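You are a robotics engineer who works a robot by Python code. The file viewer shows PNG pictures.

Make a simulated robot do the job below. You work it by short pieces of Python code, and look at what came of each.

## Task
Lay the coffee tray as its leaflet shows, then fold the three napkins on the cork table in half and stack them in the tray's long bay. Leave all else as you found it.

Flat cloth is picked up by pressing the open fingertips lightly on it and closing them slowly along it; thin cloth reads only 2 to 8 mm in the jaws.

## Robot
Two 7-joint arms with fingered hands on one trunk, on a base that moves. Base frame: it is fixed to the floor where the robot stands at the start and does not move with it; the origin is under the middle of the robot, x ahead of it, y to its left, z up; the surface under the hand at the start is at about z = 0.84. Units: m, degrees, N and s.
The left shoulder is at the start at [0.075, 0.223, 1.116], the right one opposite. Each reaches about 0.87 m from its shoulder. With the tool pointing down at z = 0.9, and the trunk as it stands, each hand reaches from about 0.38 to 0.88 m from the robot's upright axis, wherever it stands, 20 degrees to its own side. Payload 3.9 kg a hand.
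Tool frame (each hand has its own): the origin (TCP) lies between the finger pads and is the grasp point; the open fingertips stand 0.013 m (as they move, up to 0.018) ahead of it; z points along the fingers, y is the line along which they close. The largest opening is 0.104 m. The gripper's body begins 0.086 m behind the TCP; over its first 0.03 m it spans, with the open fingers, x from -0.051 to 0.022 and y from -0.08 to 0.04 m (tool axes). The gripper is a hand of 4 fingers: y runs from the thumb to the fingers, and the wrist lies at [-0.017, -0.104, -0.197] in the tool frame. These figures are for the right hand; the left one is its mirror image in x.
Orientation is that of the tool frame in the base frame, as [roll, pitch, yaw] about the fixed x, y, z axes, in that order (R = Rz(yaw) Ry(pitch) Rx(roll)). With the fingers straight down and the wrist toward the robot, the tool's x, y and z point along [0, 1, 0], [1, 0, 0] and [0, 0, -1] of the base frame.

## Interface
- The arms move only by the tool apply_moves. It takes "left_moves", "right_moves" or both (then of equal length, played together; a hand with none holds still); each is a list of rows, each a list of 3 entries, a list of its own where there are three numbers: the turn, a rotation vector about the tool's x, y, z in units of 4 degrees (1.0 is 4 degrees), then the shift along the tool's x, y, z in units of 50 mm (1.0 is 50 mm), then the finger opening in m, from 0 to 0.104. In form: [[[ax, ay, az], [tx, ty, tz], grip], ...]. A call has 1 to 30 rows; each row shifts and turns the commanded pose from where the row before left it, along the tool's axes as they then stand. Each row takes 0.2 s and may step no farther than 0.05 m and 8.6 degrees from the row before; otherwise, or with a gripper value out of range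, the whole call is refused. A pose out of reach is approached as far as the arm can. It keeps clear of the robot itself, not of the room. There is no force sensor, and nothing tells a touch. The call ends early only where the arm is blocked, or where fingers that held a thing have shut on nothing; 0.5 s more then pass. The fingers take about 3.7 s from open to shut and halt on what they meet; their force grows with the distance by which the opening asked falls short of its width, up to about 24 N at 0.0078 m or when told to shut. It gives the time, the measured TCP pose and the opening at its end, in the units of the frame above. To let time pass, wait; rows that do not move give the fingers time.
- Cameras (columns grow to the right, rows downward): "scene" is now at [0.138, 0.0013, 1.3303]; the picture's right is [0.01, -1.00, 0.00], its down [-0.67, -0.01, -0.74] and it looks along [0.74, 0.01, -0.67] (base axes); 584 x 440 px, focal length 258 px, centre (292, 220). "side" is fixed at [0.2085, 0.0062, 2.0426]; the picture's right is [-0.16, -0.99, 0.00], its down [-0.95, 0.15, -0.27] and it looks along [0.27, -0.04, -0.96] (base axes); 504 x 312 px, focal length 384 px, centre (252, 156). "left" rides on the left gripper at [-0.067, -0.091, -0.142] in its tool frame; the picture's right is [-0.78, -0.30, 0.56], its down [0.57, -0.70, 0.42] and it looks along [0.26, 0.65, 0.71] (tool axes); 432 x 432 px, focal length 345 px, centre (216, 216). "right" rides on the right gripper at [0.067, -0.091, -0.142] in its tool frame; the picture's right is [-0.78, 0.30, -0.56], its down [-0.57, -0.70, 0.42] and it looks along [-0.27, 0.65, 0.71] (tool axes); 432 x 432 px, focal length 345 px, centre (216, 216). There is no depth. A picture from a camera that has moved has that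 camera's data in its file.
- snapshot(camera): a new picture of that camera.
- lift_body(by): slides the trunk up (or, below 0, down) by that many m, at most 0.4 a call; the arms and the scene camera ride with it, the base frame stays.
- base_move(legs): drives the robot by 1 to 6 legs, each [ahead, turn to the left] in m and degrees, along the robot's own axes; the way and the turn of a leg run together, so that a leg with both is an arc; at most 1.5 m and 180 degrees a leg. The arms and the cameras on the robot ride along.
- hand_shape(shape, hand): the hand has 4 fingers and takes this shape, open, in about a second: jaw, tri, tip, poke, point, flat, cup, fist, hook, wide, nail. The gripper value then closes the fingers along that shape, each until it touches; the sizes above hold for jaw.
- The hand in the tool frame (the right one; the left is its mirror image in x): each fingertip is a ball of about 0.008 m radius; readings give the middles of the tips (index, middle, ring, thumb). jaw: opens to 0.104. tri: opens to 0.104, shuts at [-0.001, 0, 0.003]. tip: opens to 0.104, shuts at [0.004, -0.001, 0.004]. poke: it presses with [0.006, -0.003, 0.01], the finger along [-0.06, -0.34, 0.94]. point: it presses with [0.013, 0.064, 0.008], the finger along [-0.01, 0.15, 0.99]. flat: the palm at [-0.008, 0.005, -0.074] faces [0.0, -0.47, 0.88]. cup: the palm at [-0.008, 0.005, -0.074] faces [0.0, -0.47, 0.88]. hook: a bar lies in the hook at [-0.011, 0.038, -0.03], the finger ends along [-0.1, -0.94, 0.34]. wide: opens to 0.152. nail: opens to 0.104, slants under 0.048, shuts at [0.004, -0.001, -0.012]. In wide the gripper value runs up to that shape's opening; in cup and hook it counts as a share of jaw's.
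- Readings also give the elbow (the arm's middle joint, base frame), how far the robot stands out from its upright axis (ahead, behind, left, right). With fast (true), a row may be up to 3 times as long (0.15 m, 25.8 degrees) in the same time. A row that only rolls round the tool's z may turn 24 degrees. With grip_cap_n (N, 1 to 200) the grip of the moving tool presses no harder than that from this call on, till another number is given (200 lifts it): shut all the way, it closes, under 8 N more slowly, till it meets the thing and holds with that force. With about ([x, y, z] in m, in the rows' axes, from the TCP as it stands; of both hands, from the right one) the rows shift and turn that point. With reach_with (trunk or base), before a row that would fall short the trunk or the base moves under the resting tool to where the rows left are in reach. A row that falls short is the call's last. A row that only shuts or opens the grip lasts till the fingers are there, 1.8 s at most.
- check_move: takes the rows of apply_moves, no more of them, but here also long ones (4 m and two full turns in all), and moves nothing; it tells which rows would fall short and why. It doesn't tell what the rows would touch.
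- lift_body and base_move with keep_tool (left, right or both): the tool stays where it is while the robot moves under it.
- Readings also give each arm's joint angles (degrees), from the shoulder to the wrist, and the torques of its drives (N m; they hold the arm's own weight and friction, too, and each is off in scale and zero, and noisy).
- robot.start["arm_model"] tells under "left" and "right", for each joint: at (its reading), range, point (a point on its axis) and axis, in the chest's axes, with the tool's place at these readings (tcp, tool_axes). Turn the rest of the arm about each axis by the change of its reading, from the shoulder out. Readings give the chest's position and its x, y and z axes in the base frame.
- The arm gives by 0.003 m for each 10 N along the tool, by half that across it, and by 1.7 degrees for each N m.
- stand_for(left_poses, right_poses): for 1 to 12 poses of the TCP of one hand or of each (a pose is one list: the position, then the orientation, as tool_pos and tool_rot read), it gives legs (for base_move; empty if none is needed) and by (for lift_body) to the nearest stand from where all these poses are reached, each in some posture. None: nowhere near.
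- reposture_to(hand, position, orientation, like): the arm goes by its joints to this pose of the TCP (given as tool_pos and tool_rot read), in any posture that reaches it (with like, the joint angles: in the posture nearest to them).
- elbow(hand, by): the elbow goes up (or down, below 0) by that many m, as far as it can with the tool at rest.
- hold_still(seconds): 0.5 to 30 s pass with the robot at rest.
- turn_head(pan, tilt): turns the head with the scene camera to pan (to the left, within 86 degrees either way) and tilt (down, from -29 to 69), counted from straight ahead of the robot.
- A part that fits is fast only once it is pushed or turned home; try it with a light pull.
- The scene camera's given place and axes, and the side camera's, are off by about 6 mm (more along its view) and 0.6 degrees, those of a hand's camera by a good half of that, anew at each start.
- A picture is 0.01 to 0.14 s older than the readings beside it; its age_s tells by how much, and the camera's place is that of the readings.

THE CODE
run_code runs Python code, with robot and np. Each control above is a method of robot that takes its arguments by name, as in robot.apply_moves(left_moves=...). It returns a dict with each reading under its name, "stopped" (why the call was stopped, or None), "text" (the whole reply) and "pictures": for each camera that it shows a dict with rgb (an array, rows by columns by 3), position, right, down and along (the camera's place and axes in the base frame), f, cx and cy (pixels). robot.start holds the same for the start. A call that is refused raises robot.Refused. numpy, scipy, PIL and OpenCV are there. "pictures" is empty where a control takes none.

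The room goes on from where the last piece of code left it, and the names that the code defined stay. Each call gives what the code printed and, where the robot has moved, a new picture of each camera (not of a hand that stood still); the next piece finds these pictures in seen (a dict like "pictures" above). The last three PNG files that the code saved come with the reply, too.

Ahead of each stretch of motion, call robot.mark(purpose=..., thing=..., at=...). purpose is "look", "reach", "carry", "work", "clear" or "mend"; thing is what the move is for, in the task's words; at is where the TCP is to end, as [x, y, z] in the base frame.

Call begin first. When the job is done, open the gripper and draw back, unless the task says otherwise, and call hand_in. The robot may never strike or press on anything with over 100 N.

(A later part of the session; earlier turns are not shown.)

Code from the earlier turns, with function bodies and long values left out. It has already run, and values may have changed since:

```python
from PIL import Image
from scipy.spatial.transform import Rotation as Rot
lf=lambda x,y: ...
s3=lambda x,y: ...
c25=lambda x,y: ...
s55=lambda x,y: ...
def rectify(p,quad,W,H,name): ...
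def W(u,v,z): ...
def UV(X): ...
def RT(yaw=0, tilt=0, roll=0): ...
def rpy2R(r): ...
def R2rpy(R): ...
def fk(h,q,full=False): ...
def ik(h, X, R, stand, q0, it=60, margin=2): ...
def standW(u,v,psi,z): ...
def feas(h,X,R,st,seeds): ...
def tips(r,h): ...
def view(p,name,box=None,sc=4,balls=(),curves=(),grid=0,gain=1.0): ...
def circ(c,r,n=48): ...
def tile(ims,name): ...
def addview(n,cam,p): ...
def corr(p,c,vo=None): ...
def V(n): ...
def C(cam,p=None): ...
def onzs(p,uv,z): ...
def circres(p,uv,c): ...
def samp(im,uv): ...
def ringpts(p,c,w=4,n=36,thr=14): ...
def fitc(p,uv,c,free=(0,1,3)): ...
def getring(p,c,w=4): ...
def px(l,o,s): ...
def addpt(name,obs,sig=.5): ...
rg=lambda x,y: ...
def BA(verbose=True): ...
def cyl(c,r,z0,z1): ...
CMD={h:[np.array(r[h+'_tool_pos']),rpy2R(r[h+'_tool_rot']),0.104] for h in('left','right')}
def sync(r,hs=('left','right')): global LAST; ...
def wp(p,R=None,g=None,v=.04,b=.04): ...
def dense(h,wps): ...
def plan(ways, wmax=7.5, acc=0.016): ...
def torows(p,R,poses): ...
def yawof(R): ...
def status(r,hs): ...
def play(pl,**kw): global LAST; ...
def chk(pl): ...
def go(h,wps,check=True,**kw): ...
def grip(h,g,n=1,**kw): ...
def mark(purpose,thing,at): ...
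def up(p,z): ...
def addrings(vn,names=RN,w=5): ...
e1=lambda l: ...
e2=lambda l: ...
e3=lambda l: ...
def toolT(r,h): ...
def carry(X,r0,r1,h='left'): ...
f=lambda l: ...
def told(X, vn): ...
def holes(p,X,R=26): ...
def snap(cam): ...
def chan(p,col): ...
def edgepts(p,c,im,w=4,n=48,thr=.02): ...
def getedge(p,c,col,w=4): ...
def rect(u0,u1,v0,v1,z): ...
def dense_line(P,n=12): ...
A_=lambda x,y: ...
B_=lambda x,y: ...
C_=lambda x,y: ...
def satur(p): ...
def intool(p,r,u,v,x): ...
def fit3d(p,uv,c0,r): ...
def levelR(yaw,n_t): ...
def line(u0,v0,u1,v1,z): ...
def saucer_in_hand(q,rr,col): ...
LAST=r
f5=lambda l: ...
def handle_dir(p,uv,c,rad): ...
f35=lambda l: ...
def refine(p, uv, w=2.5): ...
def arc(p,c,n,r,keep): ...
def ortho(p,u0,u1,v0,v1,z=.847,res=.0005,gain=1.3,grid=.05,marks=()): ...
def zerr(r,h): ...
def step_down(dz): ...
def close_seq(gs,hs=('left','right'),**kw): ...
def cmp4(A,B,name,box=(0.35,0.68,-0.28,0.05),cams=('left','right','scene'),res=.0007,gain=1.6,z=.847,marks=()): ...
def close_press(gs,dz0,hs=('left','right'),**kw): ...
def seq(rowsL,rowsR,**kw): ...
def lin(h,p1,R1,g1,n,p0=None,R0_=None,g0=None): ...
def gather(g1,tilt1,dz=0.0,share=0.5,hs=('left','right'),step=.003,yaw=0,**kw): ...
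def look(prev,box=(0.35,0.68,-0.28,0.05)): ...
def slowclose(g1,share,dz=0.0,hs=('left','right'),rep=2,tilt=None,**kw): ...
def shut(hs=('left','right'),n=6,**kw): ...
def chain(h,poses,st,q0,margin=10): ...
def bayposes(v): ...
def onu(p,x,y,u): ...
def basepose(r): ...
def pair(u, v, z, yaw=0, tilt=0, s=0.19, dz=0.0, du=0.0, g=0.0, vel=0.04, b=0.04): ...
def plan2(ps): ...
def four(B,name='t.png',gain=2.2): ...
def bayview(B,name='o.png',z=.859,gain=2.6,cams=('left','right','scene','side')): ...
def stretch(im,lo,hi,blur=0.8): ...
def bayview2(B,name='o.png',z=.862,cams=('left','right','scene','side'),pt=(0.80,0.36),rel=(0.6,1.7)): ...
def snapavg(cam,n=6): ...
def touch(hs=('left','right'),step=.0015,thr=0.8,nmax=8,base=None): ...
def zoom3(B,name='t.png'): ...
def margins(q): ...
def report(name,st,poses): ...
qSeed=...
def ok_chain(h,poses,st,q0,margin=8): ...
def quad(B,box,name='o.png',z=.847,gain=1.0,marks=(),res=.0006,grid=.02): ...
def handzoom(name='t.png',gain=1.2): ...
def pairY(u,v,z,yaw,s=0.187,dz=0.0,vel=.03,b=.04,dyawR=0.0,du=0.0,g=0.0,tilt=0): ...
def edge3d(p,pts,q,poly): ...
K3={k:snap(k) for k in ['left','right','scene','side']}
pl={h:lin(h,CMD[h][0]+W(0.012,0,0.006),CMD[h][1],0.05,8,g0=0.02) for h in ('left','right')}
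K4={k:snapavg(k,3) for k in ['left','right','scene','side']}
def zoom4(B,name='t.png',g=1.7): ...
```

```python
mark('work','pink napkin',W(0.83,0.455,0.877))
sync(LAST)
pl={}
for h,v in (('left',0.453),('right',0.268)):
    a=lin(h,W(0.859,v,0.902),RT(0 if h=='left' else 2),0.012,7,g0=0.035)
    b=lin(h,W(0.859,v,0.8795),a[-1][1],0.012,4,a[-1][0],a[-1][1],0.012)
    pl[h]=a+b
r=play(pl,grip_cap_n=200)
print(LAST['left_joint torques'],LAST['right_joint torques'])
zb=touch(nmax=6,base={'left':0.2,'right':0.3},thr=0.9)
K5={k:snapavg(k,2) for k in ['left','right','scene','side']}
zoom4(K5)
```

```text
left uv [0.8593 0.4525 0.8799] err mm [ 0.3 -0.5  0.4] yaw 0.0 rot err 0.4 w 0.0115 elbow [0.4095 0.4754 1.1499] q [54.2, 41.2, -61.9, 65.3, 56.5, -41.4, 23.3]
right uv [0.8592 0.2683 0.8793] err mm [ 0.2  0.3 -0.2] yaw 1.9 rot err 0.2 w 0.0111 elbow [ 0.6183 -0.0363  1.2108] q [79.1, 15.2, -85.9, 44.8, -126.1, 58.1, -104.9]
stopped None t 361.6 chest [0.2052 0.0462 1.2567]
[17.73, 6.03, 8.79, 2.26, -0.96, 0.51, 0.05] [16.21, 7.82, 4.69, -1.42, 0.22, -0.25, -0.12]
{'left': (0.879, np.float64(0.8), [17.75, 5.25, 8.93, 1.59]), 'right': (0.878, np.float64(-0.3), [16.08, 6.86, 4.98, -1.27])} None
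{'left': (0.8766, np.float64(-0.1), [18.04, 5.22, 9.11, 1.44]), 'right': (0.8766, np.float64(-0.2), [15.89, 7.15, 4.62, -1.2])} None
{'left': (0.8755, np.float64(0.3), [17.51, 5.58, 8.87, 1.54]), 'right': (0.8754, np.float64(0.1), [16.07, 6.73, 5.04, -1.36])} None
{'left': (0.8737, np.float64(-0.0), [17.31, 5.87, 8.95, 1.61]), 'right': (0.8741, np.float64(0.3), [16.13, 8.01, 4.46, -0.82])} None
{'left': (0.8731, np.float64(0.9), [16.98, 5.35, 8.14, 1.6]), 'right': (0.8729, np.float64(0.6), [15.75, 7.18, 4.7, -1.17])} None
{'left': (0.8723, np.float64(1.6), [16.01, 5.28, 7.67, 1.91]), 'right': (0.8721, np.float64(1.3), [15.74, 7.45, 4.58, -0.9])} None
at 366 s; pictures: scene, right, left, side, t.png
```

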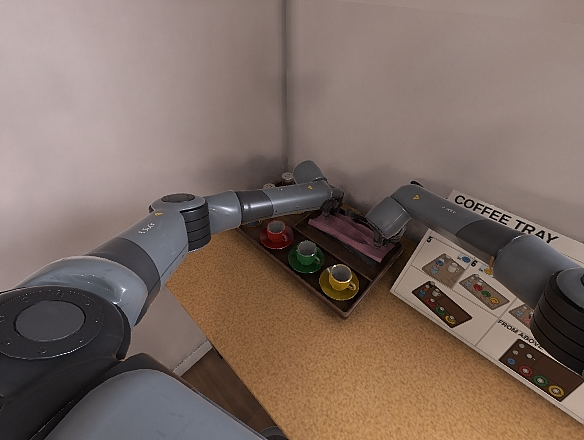

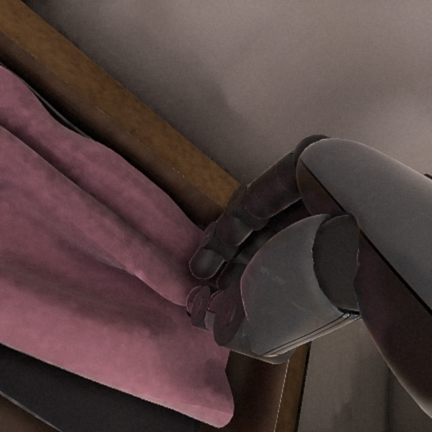

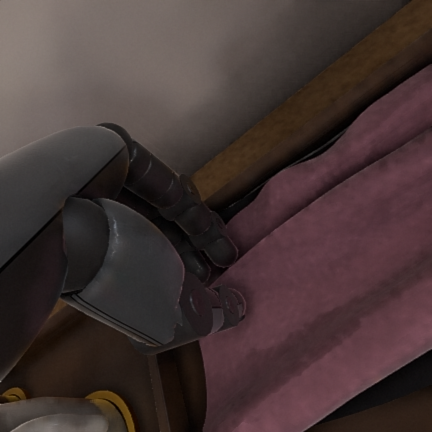

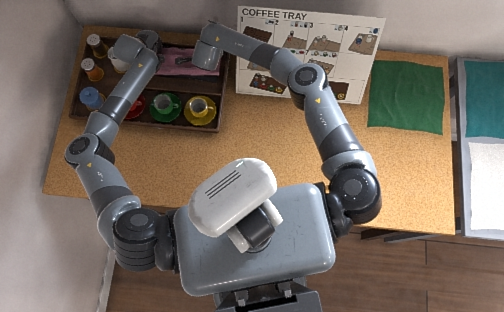

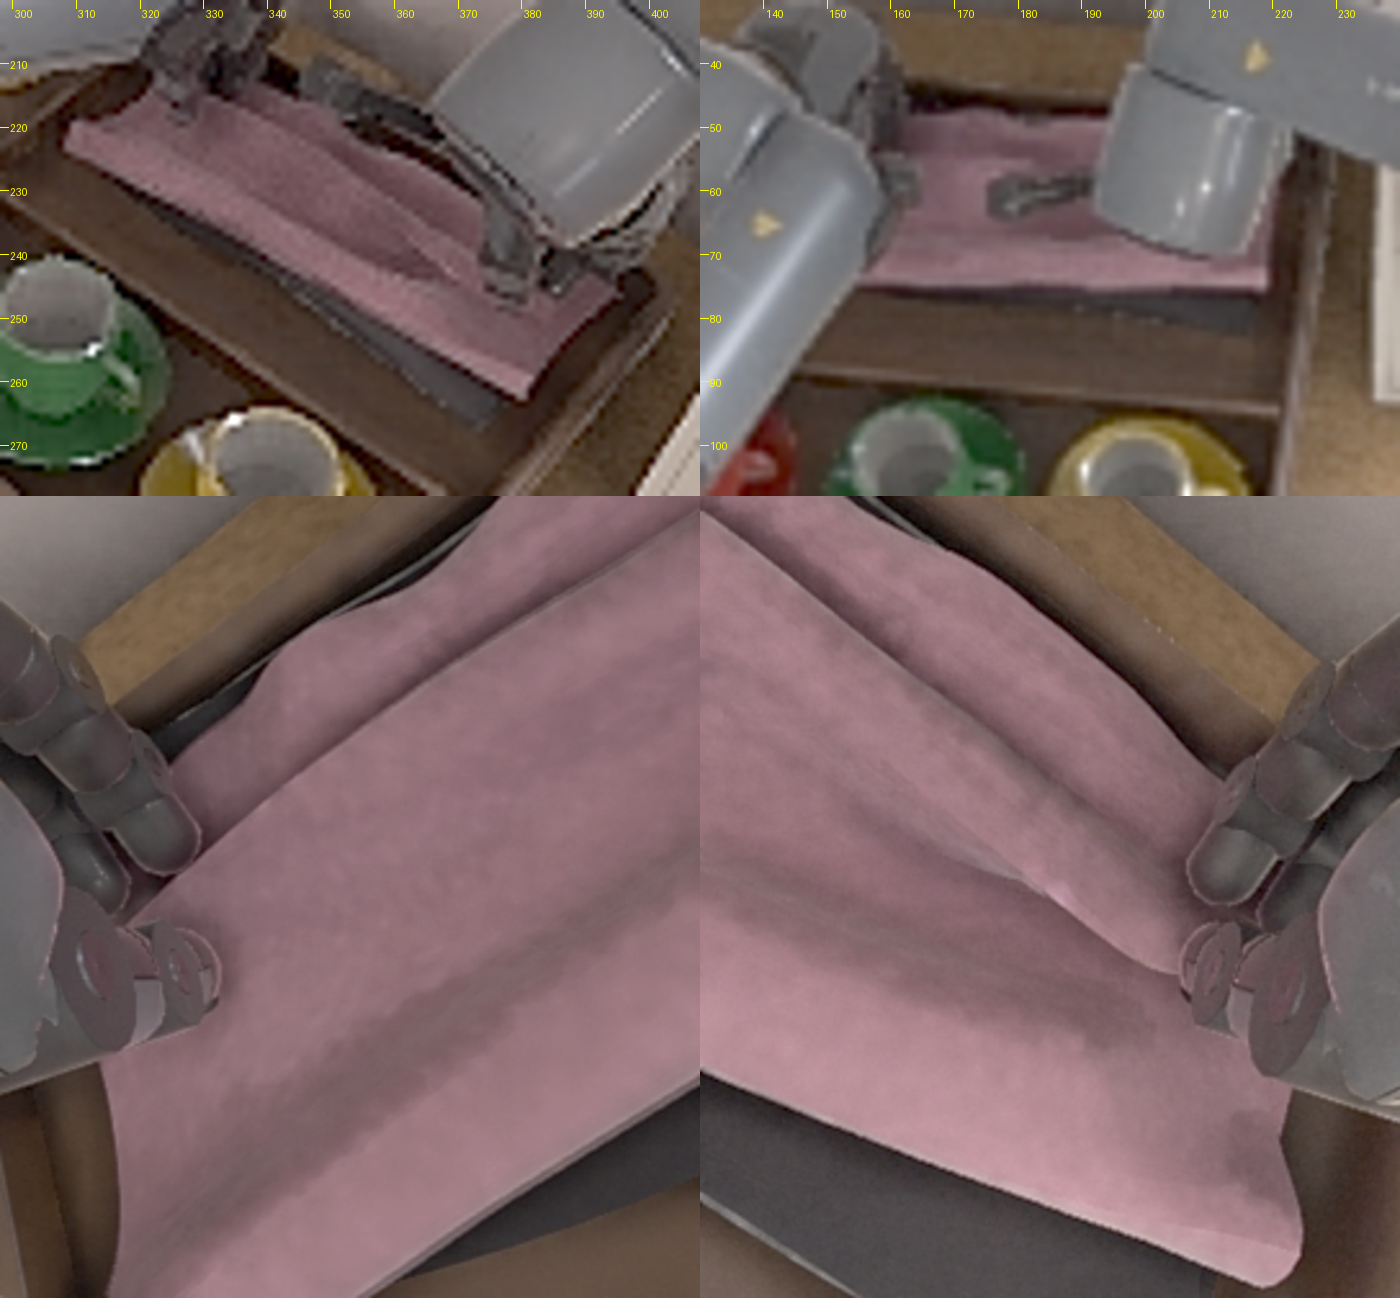

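```python
def sweep(g1,n,hs=('left','right'),dz=0.0):
    pl={}
    for h in hs:
        p0,R_,g0=CMD[h];y=R_[:,1].copy();y[2]=0
        pl[h]=[(p0-y*(g1-g0)*0.5*t+np.array([0,0,dz*t]),R_,g0+(g1-g0)*t) for t in np.arange(1,n+1)/n]
    try: play(pl)
    except RuntimeError as e: print(e)
    for h in hs: print(h,LAST[h+'_fingertips'],LAST[h+'_joint torques'])
sweep(0.066,17)
K6={k:snapavg(k,2) for k in ['left','right','scene','side']}
zoom4(K6);bayview(K6,z=.866,gain=1.6)
```

```text
left uv [0.8325 0.4516 0.8729] err mm [ 0.5 -1.4  2.4] yaw 0.0 rot err 0.5 w 0.067 elbow [0.3837 0.4934 1.1431] q [49.5, 45.7, -60.9, 73.7, 52.0, -41.3, 27.8]
right uv [0.8315 0.2667 0.8716] err mm [-0.5 -0.4  1.1] yaw 2.3 rot err 0.3 w 0.0714 elbow [ 0.6224 -0.0486  1.2089] q [78.0, 17.5, -86.1, 52.9, -129.7, 60.8, -99.5]
stopped None t 369.9 chest [0.2045 0.0457 1.2569]
left [[-0.0101, 0.0423, 0.0041], [0.0104, 0.0417, 0.0042], [0.0305, -0.0069, -0.0545], [0.0001, -0.0414, 0.0035]] [14.43, 5.23, 8.04, 1.28, -0.61, 0.01, -0.09]
right [[0.0115, 0.0406, 0.0033], [-0.0103, 0.0445, 0.0038], [-0.0297, -0.0074, -0.0543], [-0.0005, -0.0445, 0.0032]] [14.98, 6.78, 5.16, -0.55, 0.24, -0.14, -0.1]
at 371 s; pictures: scene, right, left, side, t.png, o.png
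```

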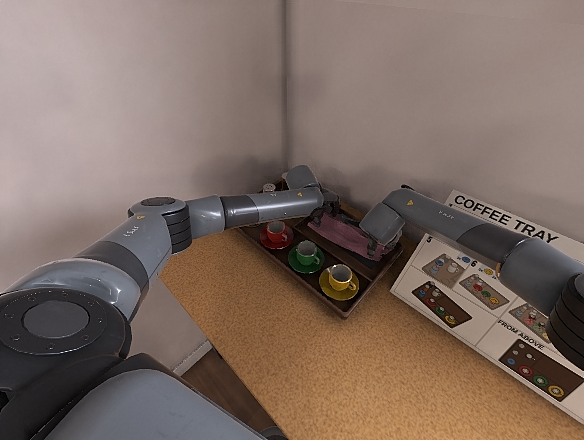

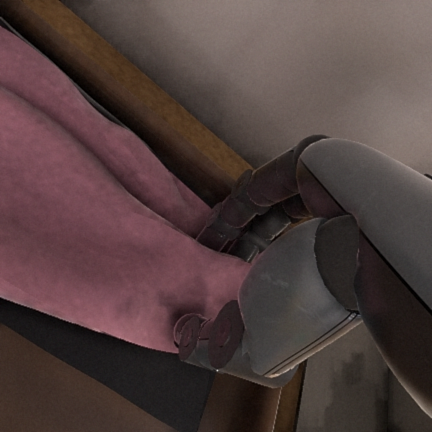

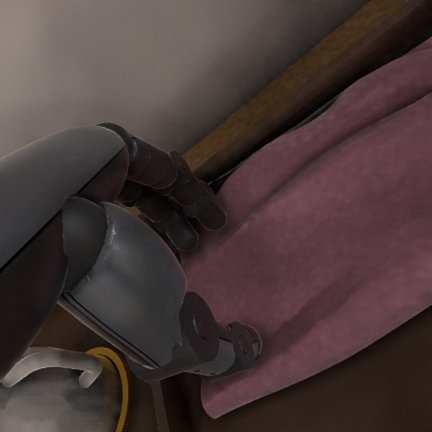

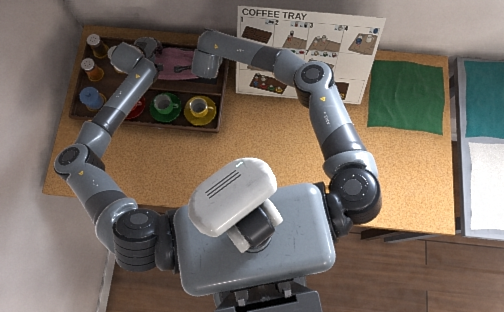

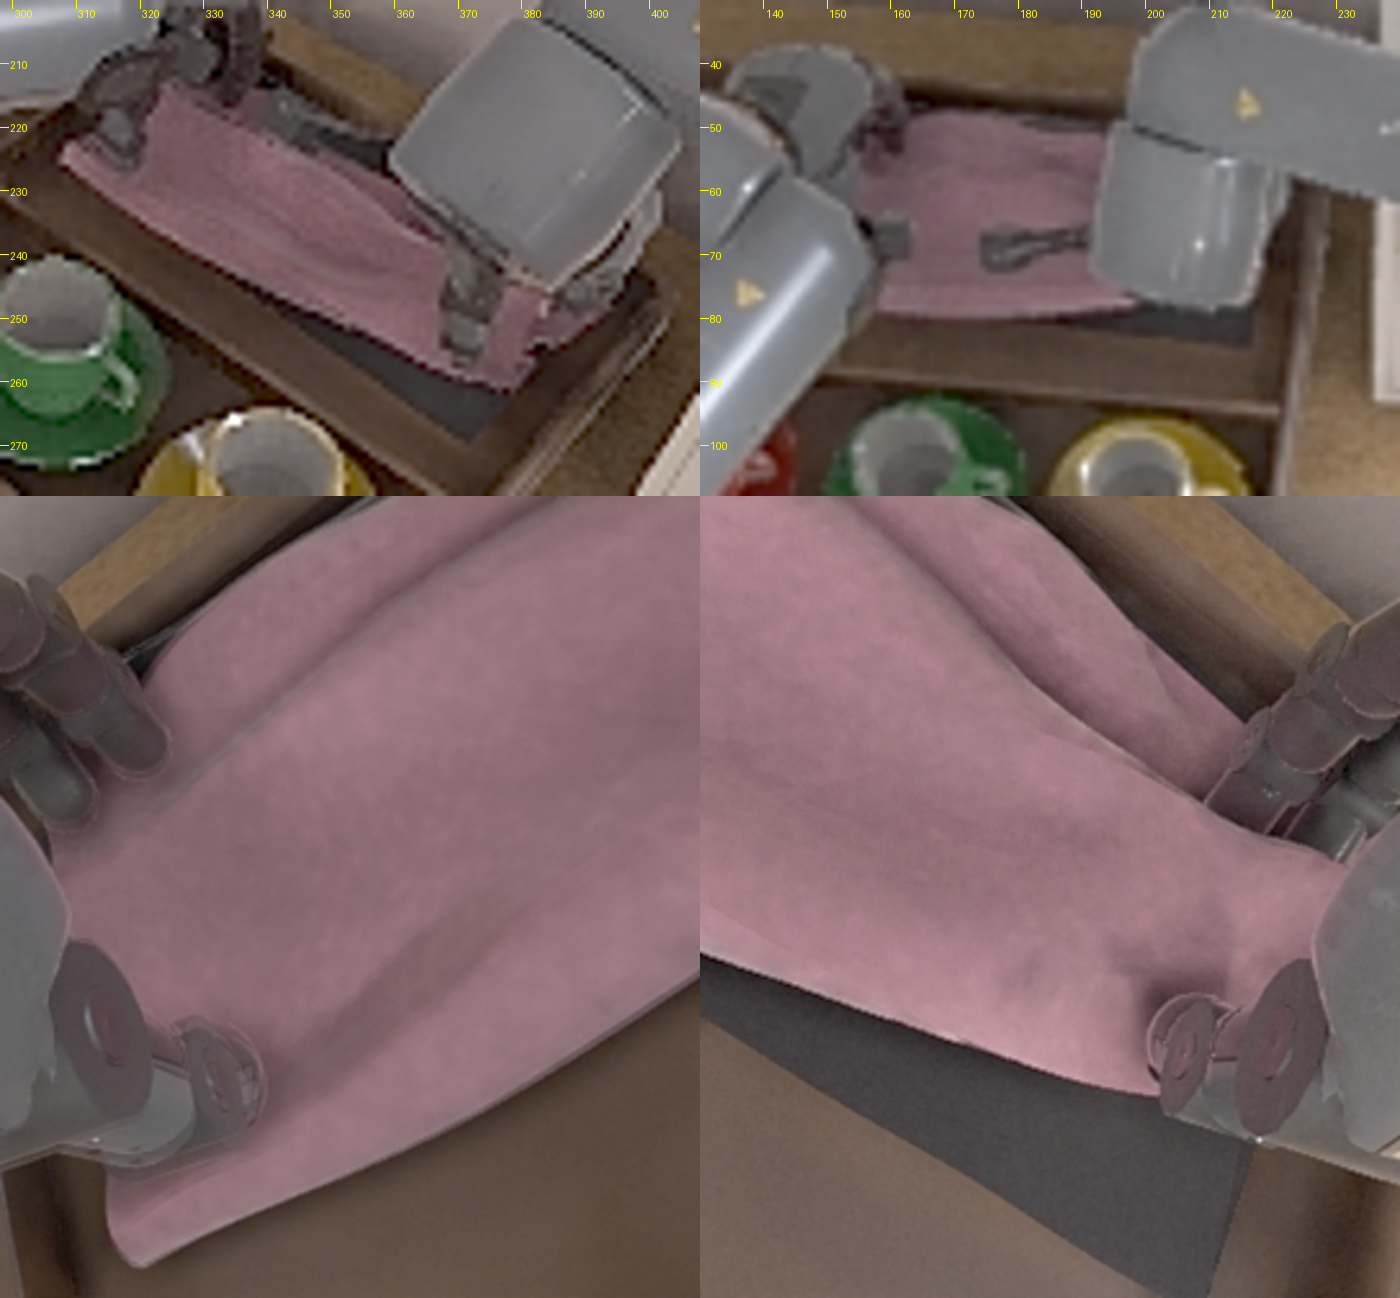

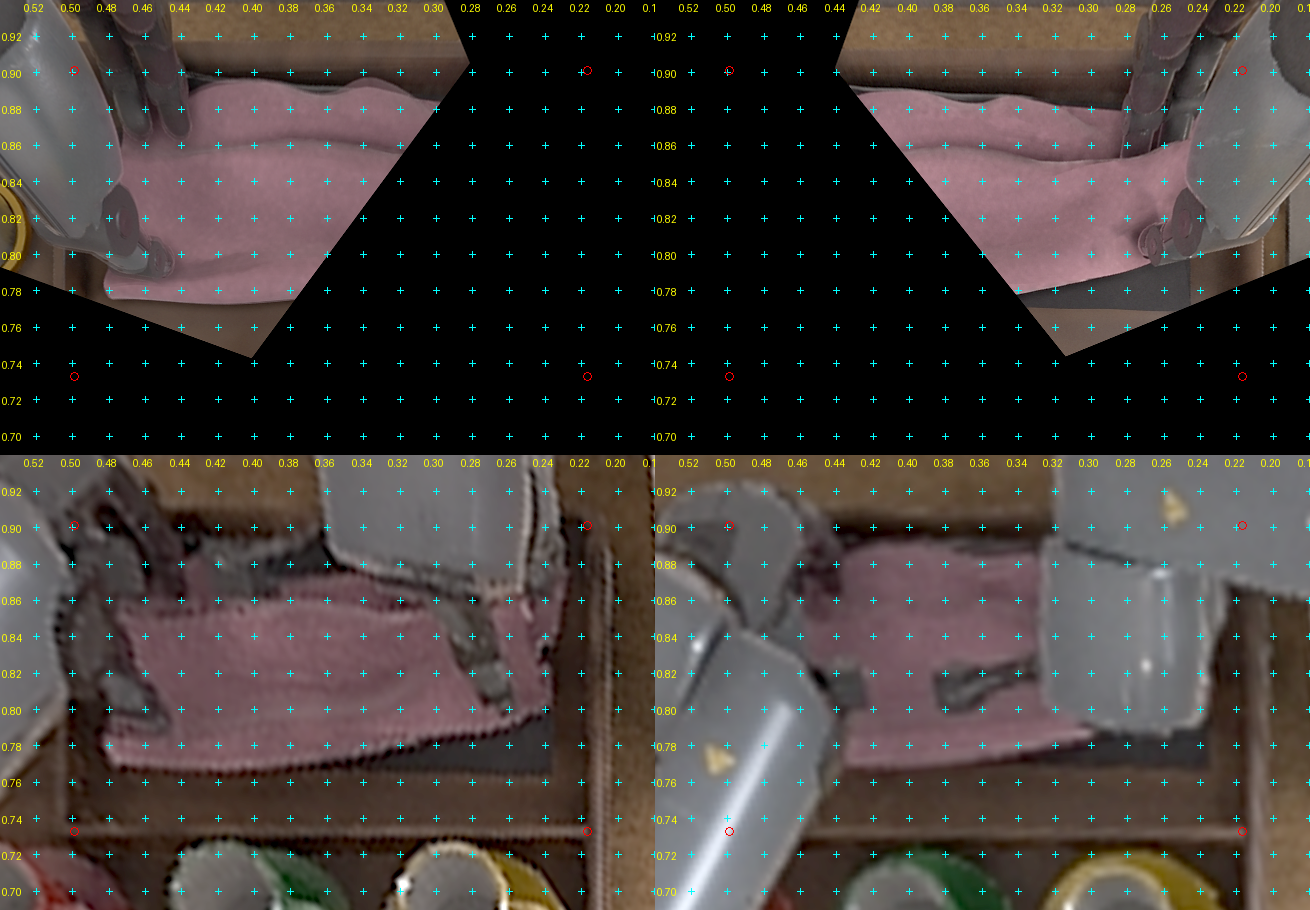

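```python
mark('clear','pink napkin',W(0.83,0.453,0.925))
pl=plan({h:[wp(up(CMD[h][0],0.89),CMD[h][1],0.066,v=.008,b=.004),wp(up(CMD[h][0],0.925),CMD[h][1],0.06,v=.02)] for h in ('left','right')})
r=play(pl)
K7={k:snapavg(k,3) for k in ['left','right','scene','side']}
zoom4(K7);bayview(K7,z=.866,gain=1.6)
```

```text
left uv [0.8317 0.4526 0.9257] err mm [-0.3 -0.4  0.7] yaw -0.1 rot err 0.3 w 0.0596 elbow [0.3789 0.5084 1.168 ] q [52.3, 50.5, -59.4, 80.3, 55.1, -46.7, 28.7]
right uv [0.8319 0.2671 0.9254] err mm [-0.1  0.   0.4] yaw 2.3 rot err 0.3 w 0.0584 elbow [ 0.6313 -0.0628  1.239 ] q [82.3, 22.2, -84.5, 59.4, -126.3, 65.4, -100.4]
stopped None t 372.4 chest [0.2054 0.0463 1.2575]
at 372 s; pictures: scene, right, left, side, t.png, o.png
```

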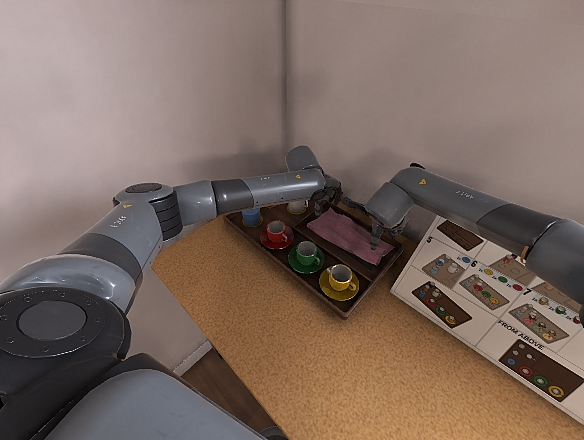

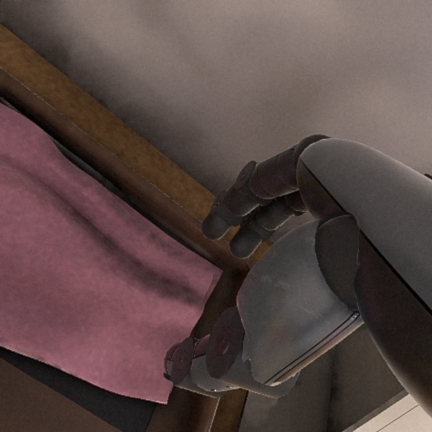

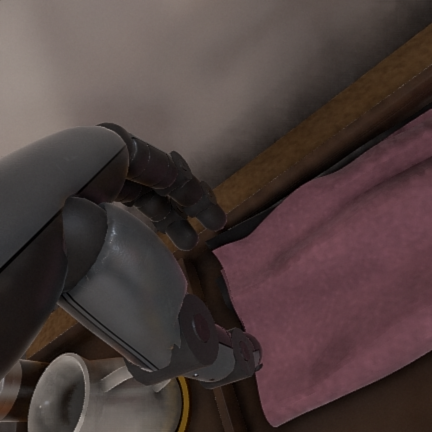

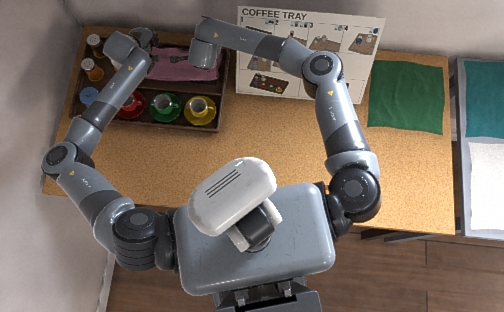

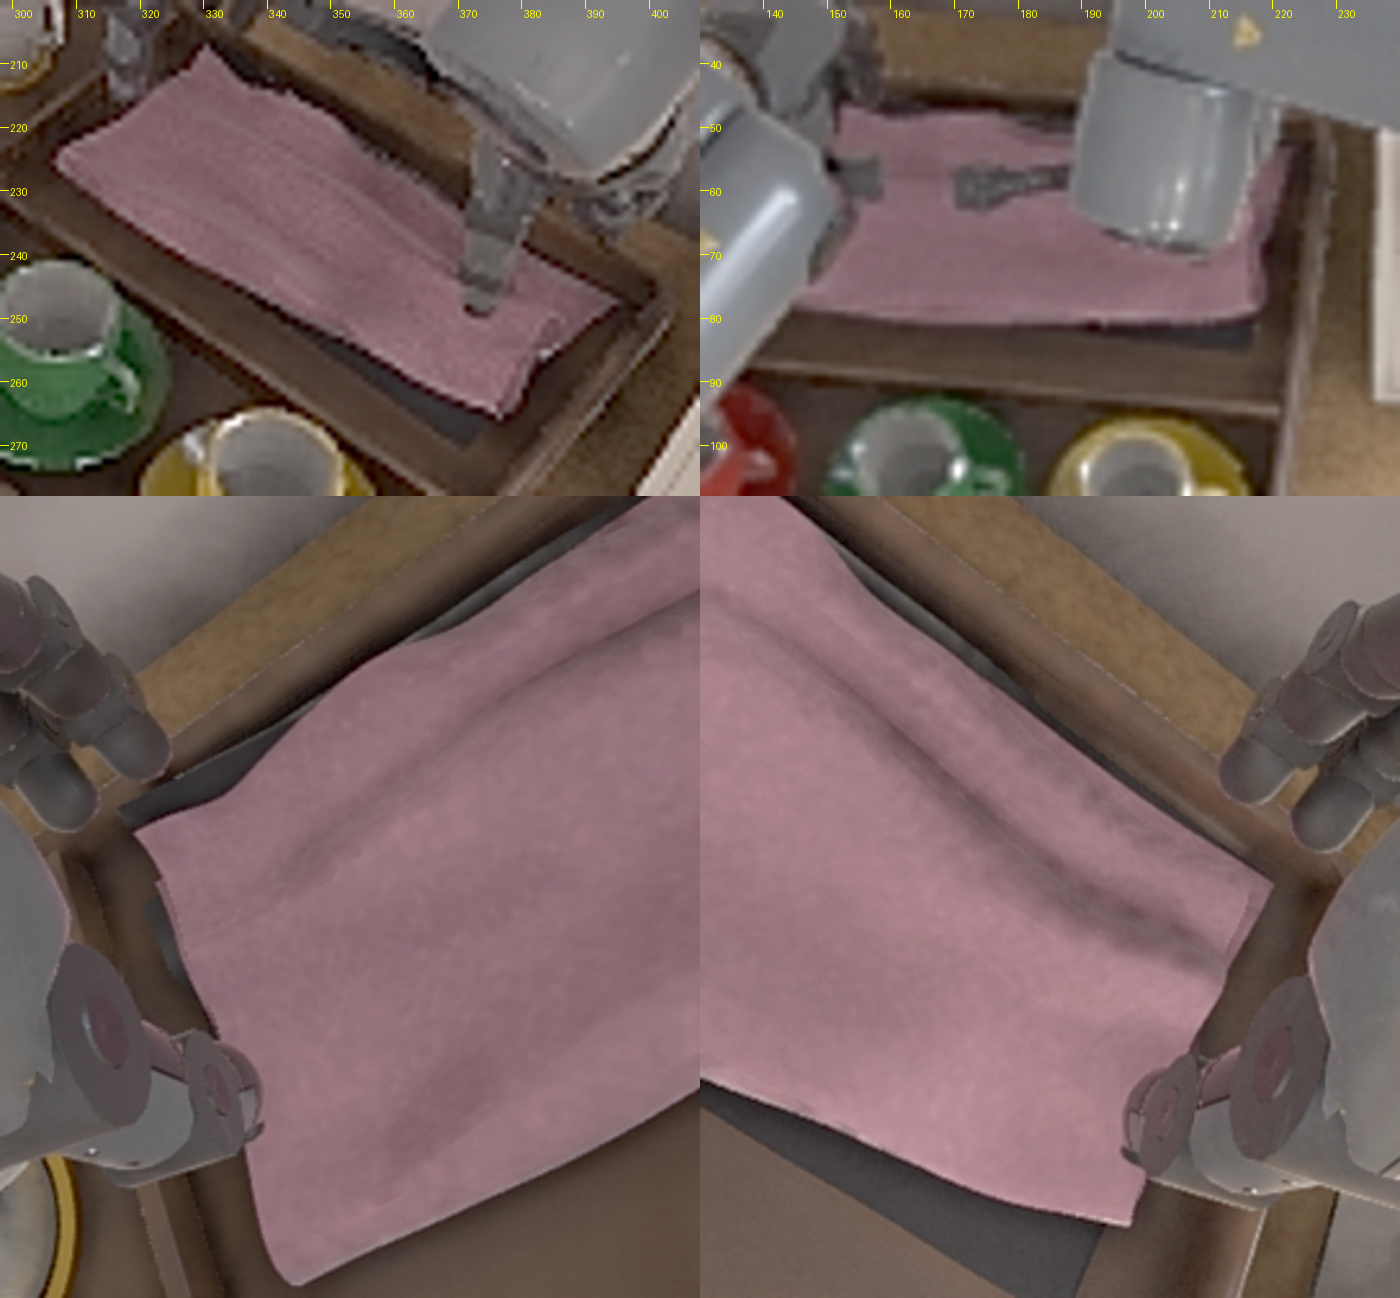

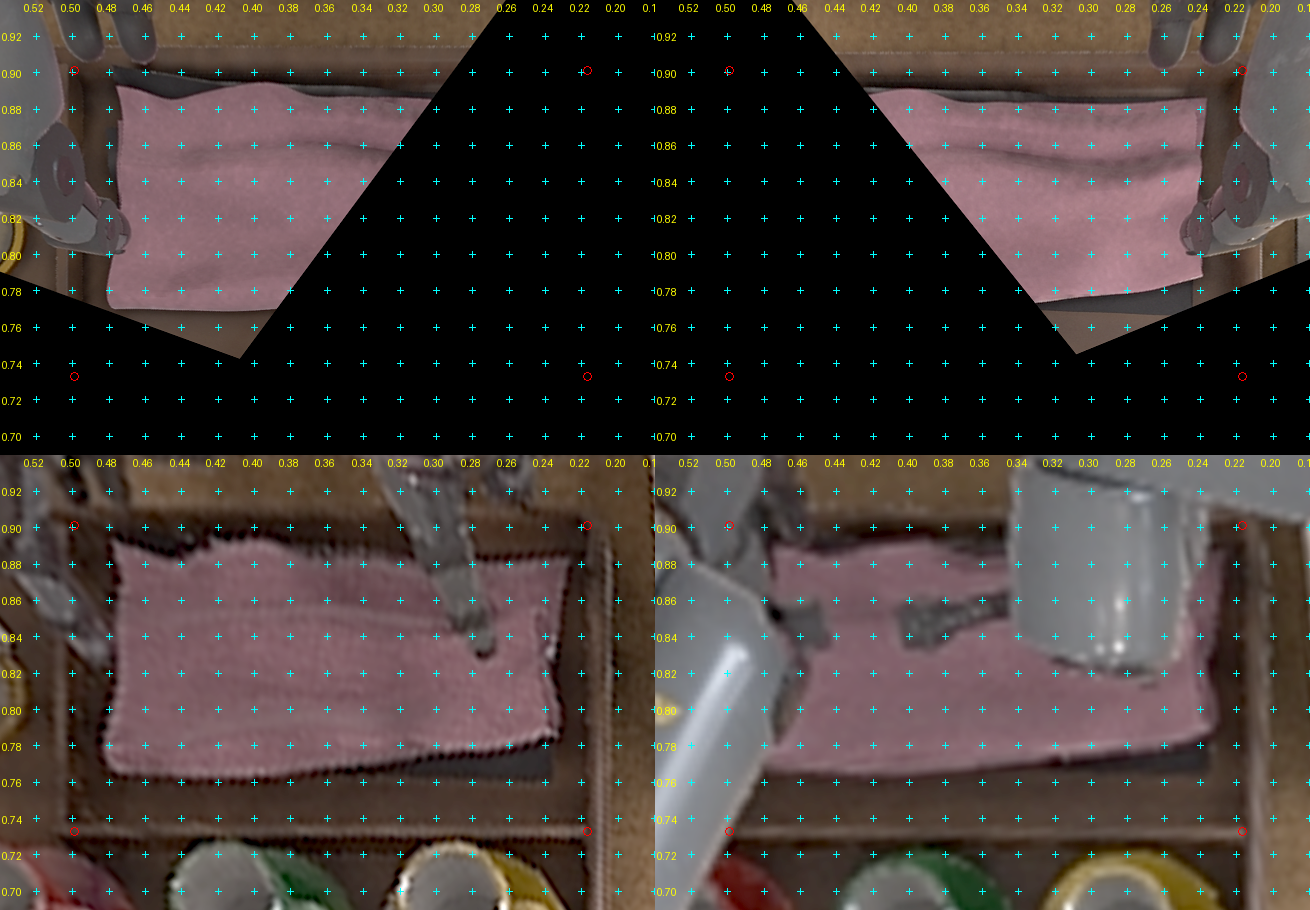

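```python
qNow={h:np.array(LAST[h+'_joint angles']) for h in ('left','right')}
qSeed['right']=np.array([27,80,-51,87,42,-52,82.])
G={'left':[(W(0.70,-0.31,0.857),RT(0)),(W(0.73,-0.31,1.0),RT(0)),(W(0.66,-0.24,1.16),RT(-12))],'right':[(W(0.70,-0.50,0.857),RT(0)),(W(0.73,-0.50,1.0),RT(0)),(W(0.62,-0.425,1.16),RT(-12))]}
for psi in (-20,-26,-32): report('green',(0.205,0.046,psi,1.258),G)
Bp={h:[(W(0.70,v-0.15,1.16),RT(15)),(W(0.745,v,1.15),RT(0)),(W(0.745,v,1.06),RT(0)),(W(0.86,v,0.96),RT(0)),(W(0.79,v,0.89),RT(0))] for h,v in (('left',0.455),('right',0.265))}
report('bay',(0.205,0.046,16.5,1.258),Bp)
```

```text
green (0.205, 0.046, -20, 1.258)
   left err [0.0, 0.0, 0.0] d [0.61, 0.58, 0.47] q [ 60.  -8. -76.  52.  20. -80. 100.] [  87.   25.  -66.  105.   55. -104.   98.] elb [0.53 0.05 1.11]
   right err [0.0, 0.0, 0.0] d [0.55, 0.53, 0.39] q [ 46.  67. -69.  84.  71. -28.  13.] [ 63. 103. -55. 127.  82. -56.  42.] elb [ 0.28 -0.46  1.19]
green (0.205, 0.046, -26, 1.258)
   left err [0.0, 0.0, 0.0] d [0.58, 0.56, 0.45] q [ 57.   1. -74.  62.  18. -85. 102.] [  87.   34.  -67.  111.   58. -105.  102.] elb [0.56 0.05 1.1 ]
   right err [0.0, 0.0, 0.0] d [0.57, 0.55, 0.41] q [ 52.  57. -71.  78.  73. -31.   9.] [ 68.  91. -58. 123.  79. -60.  41.] elb [ 0.27 -0.45  1.18]
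green (0.205, 0.046, -32, 1.258)
   left err [0.0, 0.0, 0.0] d [0.56, 0.54, 0.43] q [ 53.  10. -71.  71.  17. -89. 104.] [  86.   44.  -68.  117.   61. -105.  106.] elb [0.59 0.05 1.09]
   right err [0.0, 0.0, 0.0] d [0.58, 0.57, 0.43] q [ 57.  47. -73.  70.  76. -33.   4.] [ 74.  80. -62. 118.  77. -62.  41.] elb [ 0.27 -0.44  1.17]
bay (0.205, 0.046, 16.5, 1.258)
   left err [0.0, 0.0, 0.0, 0.0, 0.0] d [0.38, 0.46, 0.46, 0.57, 0.53] q [ 59.  58. -42. 127.  54. -95.  68.] [ 40.  50. -50.  87.  47. -48.  28.] elb [0.37 0.53 1.22]
   right err [0.007, 0.0, 0.0, 0.0, 0.0] d [0.35, 0.49, 0.48, 0.57, 0.54] q [  61.   53.  -44.  134.   53. -105.   79.] [ 67.  21. -85.  81.  33. -77. 102.] elb [ 0.62 -0.24  1.21]
at 372 s; pictures: none, as the robot has not moved
```

```python
stG=standW(0.205,0.046,-28,1.258)
def toolW(h,q,st):
    Rb=Rot.from_euler('z',st[2],degrees=True).as_matrix();tb=np.array([st[0],st[1],st[3]])
    x,r,ps,ax=fk(h,q,True);return Rb@x+tb,Rb@r,ps@Rb.T+tb
for start in [((0.55,-0.37,1.08),-30),((0.60,-0.42,1.05),-25),((0.62,-0.45,1.02),-20)]:
    qa,e,_=ik('right',W(*start[0]),RT(start[1]),stG,np.array([80,55,-75,100,-115,70,-110.]),100,margin=6)
    for seed in ([52,57,-71,78,73,-31,9],[70,70,-100,85,100,-20,-20],[40,60,-40,90,50,-60,20]):
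        qb,e2,_=ik('right',W(0.69,-0.50,1.0),RT(0),stG,np.array(seed,float),100,margin=6)
        P=[];T=[]
        for t in np.linspace(0,1,21):
            X,R_,ps=toolW('right',qa+(qb-qa)*t,stG);P.append(UV(X));T.append(np.degrees(np.arccos(-R_[2,2])))
        P=np.array(P);print(start,round(e,4),round(e2,4),np.round(qa),np.round(qb),'min',P.min(0).round(2),'max',P.max(0).round(2),'tilt',round(max(T)))
```

```text
code159:11: RuntimeWarning: invalid value encountered in arccos
  X,R_,ps=toolW('right',qa+(qb-qa)*t,stG);P.append(UV(X));T.append(np.degrees(np.arccos(-R_[2,2])))
Traceback (most recent call last):
  File "code159", line 12, in <module>
    P=np.array(P);print(start,round(e,4),round(e2,4),np.round(qa),np.round(qb),'min',P.min(0).round(2),'max',P.max(0).round(2),'tilt',round(max(T)))
                                                                                                                                      ~~~~~^^^^^^^^
ValueError: cannot convert float NaN to integer
at 372 s; pictures: none, as the robot has not moved
```

```python
for start in [((0.55,-0.37,1.08),-30),((0.60,-0.42,1.05),-25),((0.62,-0.45,1.02),-20)]:
    qa,e,_=ik('right',W(*start[0]),RT(start[1]),stG,np.array([80,55,-75,100,-115,70,-110.]),100,margin=6)
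    for seed in ([52,57,-71,78,73,-31,9],[70,70,-100,85,100,-20,-20],[40,60,-40,90,50,-60,20]):
        qb,e2,_=ik('right',W(0.69,-0.50,1.0),RT(0),stG,np.array(seed,float),100,margin=6)
        P=[];T=[]
        for t in np.linspace(0,1,21):
            X,R_,ps=toolW('right',qa+(qb-qa)*t,stG);P.append(UV(X));T.append(np.degrees(np.arccos(np.clip(-R_[2,2],-1,1))))
        P=np.array(P);print(start,round(e,4),round(e2,4),np.round(qa),np.round(qb),'min',P.min(0).round(2),'max',P.max(0).round(2),'tilt',round(max(T)))
```

```text
((0.55, -0.37, 1.08), -30) 0.0001 0.0001 [  77.   93.  -72.  124. -110.   62. -120.] [ 61.  68. -66.  91.  79. -45.  11.] min [ 0.55 -0.54  1.  ] max [ 0.78 -0.23  1.31] tilt 116
((0.55, -0.37, 1.08), -30) 0.0001 0.0 [  77.   93.  -72.  124. -110.   62. -120.] [  87.   70. -101.   92.   94.  -29.   13.] min [ 0.55 -0.52  1.  ] max [ 0.78 -0.23  1.26] tilt 106
((0.55, -0.37, 1.08), -30) 0.0001 0.0 [  77.   93.  -72.  124. -110.   62. -120.] [ 44.  56. -39.  90.  66. -59.   5.] min [ 0.55 -0.56  1.  ] max [ 0.78 -0.21  1.36] tilt 127
((0.6, -0.42, 1.05), -25) 0.0 0.0001 [  73.   86.  -74.  109. -108.   53. -134.] [ 61.  68. -66.  91.  79. -45.  11.] min [ 0.6  -0.56  1.  ] max [ 0.78 -0.29  1.29] tilt 116
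((0.6, -0.42, 1.05), -25) 0.0 0.0 [  73.   86.  -74.  109. -108.   53. -134.] [  87.   70. -101.   92.   94.  -29.   13.] min [ 0.6  -0.53  1.  ] max [ 0.79 -0.29  1.24] tilt 107
((0.6, -0.42, 1.05), -25) 0.0 0.0 [  73.   86.  -74.  109. -108.   53. -134.] [ 44.  56. -39.  90.  66. -59.   5.] min [ 0.6  -0.58  1.  ] max [ 0.78 -0.28  1.34] tilt 127
((0.62, -0.45, 1.02), -20) 0.0001 0.0001 [  70.   82.  -75.   99. -104.   45. -147.] [ 61.  68. -66.  91.  79. -45.  11.] min [ 0.62 -0.58  1.  ] max [ 0.79 -0.34  1.26] tilt 116
((0.62, -0.45, 1.02), -20) 0.0001 0.0 [  70.   82.  -75.   99. -104.   45. -147.] [  87.   70. -101.   92.   94.  -29.   13.] min [ 0.62 -0.55  1.  ] max [ 0.79 -0.33  1.22] tilt 107
((0.62, -0.45, 1.02), -20) 0.0001 0.0 [  70.   82.  -75.   99. -104.   45. -147.] [ 44.  56. -39.  90.  66. -59.   5.] min [ 0.62 -0.59  1.  ] max [ 0.79 -0.33  1.31] tilt 125
at 372 s; pictures: none, as the robot has not moved
```

```python
seedsR=[np.array(s,float) for s in ([80,55,-75,100,-115,70,-110],[84,58,-123,69,-86,7,-162],[60,60,-70,80,-130,30,-150],[40,60,-50,80,-150,30,-150])]
for base in [(0.205,0.046),(0.24,0.02),(0.27,-0.01)]:
  for psi in (-18,-25,-32):
    out=[]
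    for phi in (-6,-10,-14,-18,-22):
        best=None
        for s in seedsR:
            q,e,ps=ik('right',W(0.71,-0.497,0.857),RT(phi),standW(*base,psi,1.258),s,120,margin=6)
            if e<1e-3 and q[6]<-90 and (best is None or q[5]>best[5]): best=q
        out.append('%d:%s'%(phi,'-' if best is None else str(np.round(best[[2,4,5,6]]).astype(int).tolist())))
    print(base,psi,' '.join(out))
```

```text
(0.205, 0.046) -18 -6:- -10:- -14:- -18:[-55, -108, 35, -166] -22:[-53, -115, 37, -158]
(0.205, 0.046) -25 -6:- -10:- -14:- -18:[-89, -91, 25, -166] -22:[-55, -116, 39, -162]
(0.205, 0.046) -32 -6:- -10:- -14:- -18:- -22:[-65, -111, 37, -166]
(0.24, 0.02) -18 -6:- -10:- -14:[-55, -110, 33, -163] -18:[-52, -116, 36, -155] -22:[-49, -122, 39, -148]
(0.24, 0.02) -25 -6:- -10:- -14:[-62, -109, 34, -166] -18:[-55, -117, 38, -159] -22:[-53, -123, 41, -153]
(0.24, 0.02) -32 -6:- -10:- -14:[-97, -90, 23, -166] -18:[-58, -118, 40, -164] -22:[-56, -123, 42, -157]
(0.27, -0.01) -18 -6:[-77, -100, 22, -166] -10:[-55, -112, 31, -160] -14:[-52, -118, 34, -152] -18:[-49, -124, 38, -145] -22:[-46, -129, 42, -140]
(0.27, -0.01) -25 -6:- -10:[-58, -113, 35, -165] -14:[-55, -119, 38, -157] -18:[-53, -125, 41, -150] -22:[-50, -130, 44, -145]
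(0.27, -0.01) -32 -6:- -10:[-71, -109, 33, -166] -14:[-58, -119, 40, -162] -18:[-56, -125, 43, -155] -22:[-53, -130, 46, -149]
at 372 s; pictures: none, as the robot has not moved
```

```python
for base in [(0.29,-0.03),(0.30,-0.05)]:
  for psi in (-15,-22,-29):
    out=[]
    for phi in (0,-4,-8,-12):
        best=None
        for s in seedsR:
            q,e,ps=ik('right',W(0.71,-0.497,0.857),RT(phi),standW(*base,psi,1.258),s,120,margin=6)
            if e<1e-3 and q[6]<-90 and (best is None or q[5]>best[5]): best=q
        out.append('%d:%s'%(phi,'-' if best is None else str(np.round(best[[2,4,5,6]]).astype(int).tolist())))
    print(base,psi,' '.join(out))
qSeed['right']=qNow['right']
G={'left':[(W(0.70,-0.31,0.857),RT(-4)),(W(0.73,-0.31,1.0),RT(-12)),(W(0.74,-0.27,1.16),RT(-25))],'right':[(W(0.70,-0.50,0.857),RT(-6)),(W(0.70,-0.495,1.0),RT(-14)),(W(0.66,-0.44,1.16),RT(-25))]}
report('green',(0.295,-0.04,-22,1.258),G)
Bp={h:[(W(0.745,v,1.15),RT(0)),(W(0.745,v,1.06),RT(0)),(W(0.86,v,0.96),RT(0)),(W(0.79,v,0.89),RT(0))] for h,v in (('left',0.455),('right',0.265))}
for psi in (20,26,32): report('bay',(0.295,-0.04,psi,1.258),Bp)
```

```text
(0.29, -0.03) -15 0:- -4:[-57, -107, 25, -164] -8:[-53, -115, 28, -155] -12:[-50, -121, 32, -147]
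(0.29, -0.03) -22 0:- -4:[-68, -107, 27, -166] -8:[-56, -115, 33, -160] -12:[-53, -121, 36, -152]
(0.29, -0.03) -29 0:- -4:[-89, -100, 23, -166] -8:[-59, -116, 36, -165] -12:[-57, -121, 39, -157]
(0.3, -0.05) -15 0:[-61, -106, 23, -166] -4:[-54, -114, 27, -157] -8:[-51, -121, 30, -148] -12:[-47, -126, 34, -141]
(0.3, -0.05) -22 0:[-79, -104, 23, -166] -4:[-57, -115, 32, -162] -8:[-54, -121, 35, -154] -12:[-51, -126, 38, -147]
(0.3, -0.05) -29 0:[-103, -96, 16, -166] -4:[-62, -114, 34, -166] -8:[-58, -121, 38, -159] -12:[-55, -126, 41, -153]
green (0.295, -0.04, -22, 1.258)
   left err [0.0, 0.0, 0.0] d [0.49, 0.44, 0.4] q [ 45.  11. -79.  93.  10. -97. 105.] [  75.   37.  -57.  123.   51. -104.   86.] elb [0.65 0.06 1.06]
   right err [0.0, 0.0, 0.0] d [0.44, 0.37, 0.3] q [  74.   77. -107.   95. -114.   16. -141.] [ 106.  103.  -93.  124.  -96.   63. -130.] elb [ 0.35 -0.56  1.29]
bay (0.295, -0.04, 20, 1.258)
   left err [0.0, 0.0, 0.0, 0.0] d [0.44, 0.44, 0.54, 0.51] q [ 53.  92. -43. 114.  88. -58.  20.] [ 39.  68. -58.  95.  58. -37.  24.] elb [0.29 0.48 1.31]
   right err [0.0, 0.0, 0.0, 0.0] d [0.5, 0.5, 0.56, 0.55] q [ 104.   21.  -73.   77. -113.   98.  -86.] [  83.   10.  -88.   63. -130.   76.  -80.] elb [ 0.71 -0.09  1.35]
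bay (0.295, -0.04, 26, 1.258)
   left err [0.0, 0.0, 0.0, 0.0] d [0.46, 0.46, 0.56, 0.53] q [ 60.  80. -47. 109.  84. -63.  19.] [ 46.  58. -62.  90.  59. -40.  20.] elb [0.29 0.49 1.29]
   right err [0.0, 0.0, 0.0, 0.0] d [0.48, 0.48, 0.54, 0.53] q [ 102.   30.  -74.   83. -112.   99.  -83.] [  81.   19.  -89.   70. -130.   78.  -76.] elb [ 0.73 -0.08  1.36]
bay (0.295, -0.04, 32, 1.258)
   left err [0.0, 0.0, 0.0, 0.0] d [0.48, 0.48, 0.59, 0.55] q [ 66.  69. -50. 104.  81. -65.  18.] [ 52.  49. -65.  83.  61. -41.  17.] elb [0.3  0.48 1.27]
   right err [0.0, 0.0, 0.0, 0.0] d [0.46, 0.45, 0.52, 0.51] q [ 100.   38.  -74.   90. -111.  101.  -80.] [  80.   27.  -89.   77. -130.   80.  -72.] elb [ 0.75 -0.08  1.36]
at 372 s; pictures: none, as the robot has not moved
```

```python
mark('reach','green napkin',W(0.71,-0.31,0.857))
pl=plan2([pair(0.815,0.355,0.99,0,g=0.06,vel=.04,b=.04),pair(0.745,0.27,1.06,3,g=0.06,vel=.045,b=.06),pair(0.752,0.032,1.065,8,g=0.06,vel=.045)])
if chk(pl):
    r=play(pl)
    K8={k:snapavg(k,2) for k in ['scene','side']}
    r=robot.base_move(legs=[[0.0,-62.0],[0.135,0.0],[0.0,25.0]]);sync(r)
    print(r['stopped'],basepose(r));status(r,('left','right'))
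```

```text
left uv [0.7384 0.1254 1.0651] err mm [-0.4 -0.7  0.1] yaw 7.8 rot err 0.2 w 0.0596 elbow [0.4657 0.428  1.187 ] q [67.2, 31.6, -65.3, 113.2, 38.6, -91.3, 79.0]
right uv [ 0.766  -0.0627  1.065 ] err mm [ 0.7 -0.6  0. ] yaw 8.2 rot err 0.3 w 0.0588 elbow [ 0.4952 -0.3795  1.3511] q [80.6, 99.4, -81.1, 122.4, -110.1, 56.5, -120.3]
stopped None t 375.5 chest [0.2052 0.0462 1.257 ]
None (np.float64(0.303381313113859), np.float64(-0.053592712688486435), np.float64(-19.7))
left uv [ 0.7779 -0.3001  1.0656] err mm [0. 0. 0.] yaw -27.9 rot err 0.0 w 0.0596 elbow [0.736  0.1037 1.1869] q [67.2, 31.4, -65.4, 113.1, 38.3, -91.8, 79.3]
right uv [ 0.6891 -0.4686  1.065 ] err mm [0. 0. 0.] yaw -28.0 rot err 0.0 w 0.0588 elbow [ 0.2848 -0.5649  1.3499] q [80.5, 99.3, -80.9, 122.3, -109.8, 56.7, -120.5]
stopped None t 381.4 chest [ 0.3006 -0.0498  1.257 ]
at 381 s; pictures: scene, right, left, side
```

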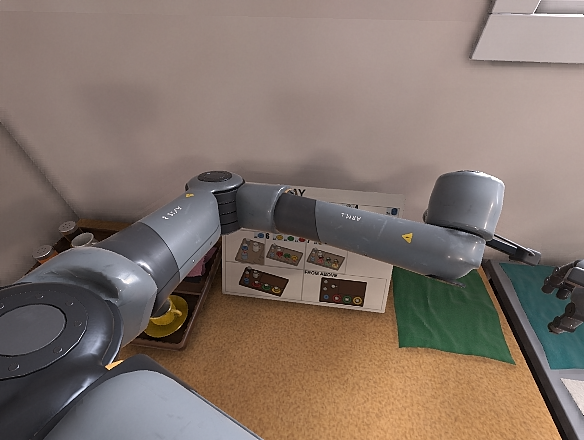

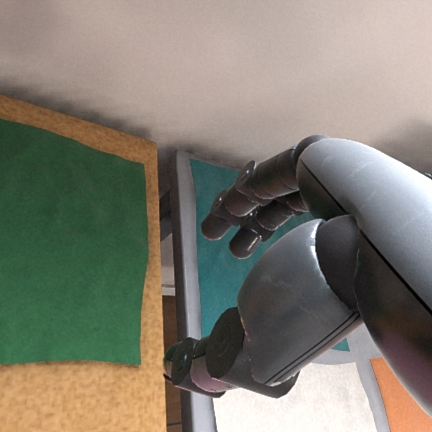

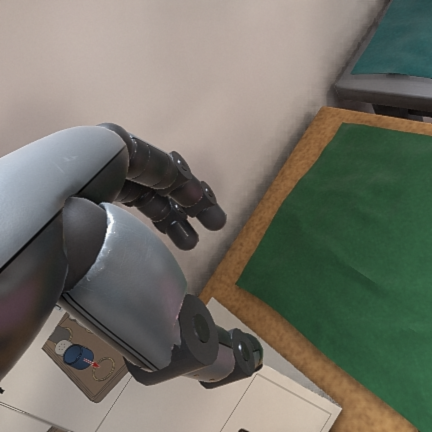

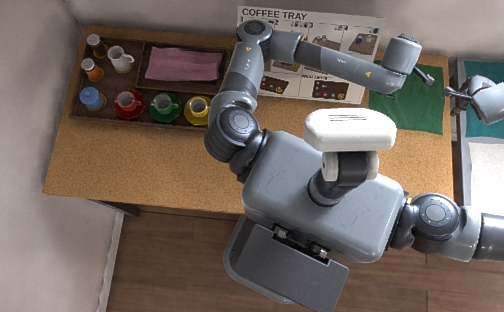

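```python
G0={k:snap(k) for k in ['left','right','scene','side']}
mkg=[(0.922,-0.285),(0.917,-0.532),(0.667,-0.523),(0.671,-0.275)]
GB=(0.63,0.96,-0.57,-0.23)
quad(G0,GB,marks=mkg,gain=1.3)
for yl,yr in ((-1.5,-1.5),(-4,-4),(-6,-6),(-8,-8)):
    pl=plan({'left':[wp(W(0.715,-0.306,0.90),RT(yl,1.5),0.063,v=.045,b=.03),wp(W(0.715,-0.306,0.854),RT(yl,1.5),0.063,v=.012)],
             'right':[wp(W(0.712,-0.496,0.90),RT(yr,1.5),0.063,v=.045,b=.03),wp(W(0.712,-0.496,0.854),RT(yr,1.5),0.063,v=.012)]})
    print(yl,yr,chk(pl))
```

```text
-1.5 -1.5 True
-4 -4 True
-6 -6 True
-8 -8 True
at 381 s; pictures: scene, side, o.png
```

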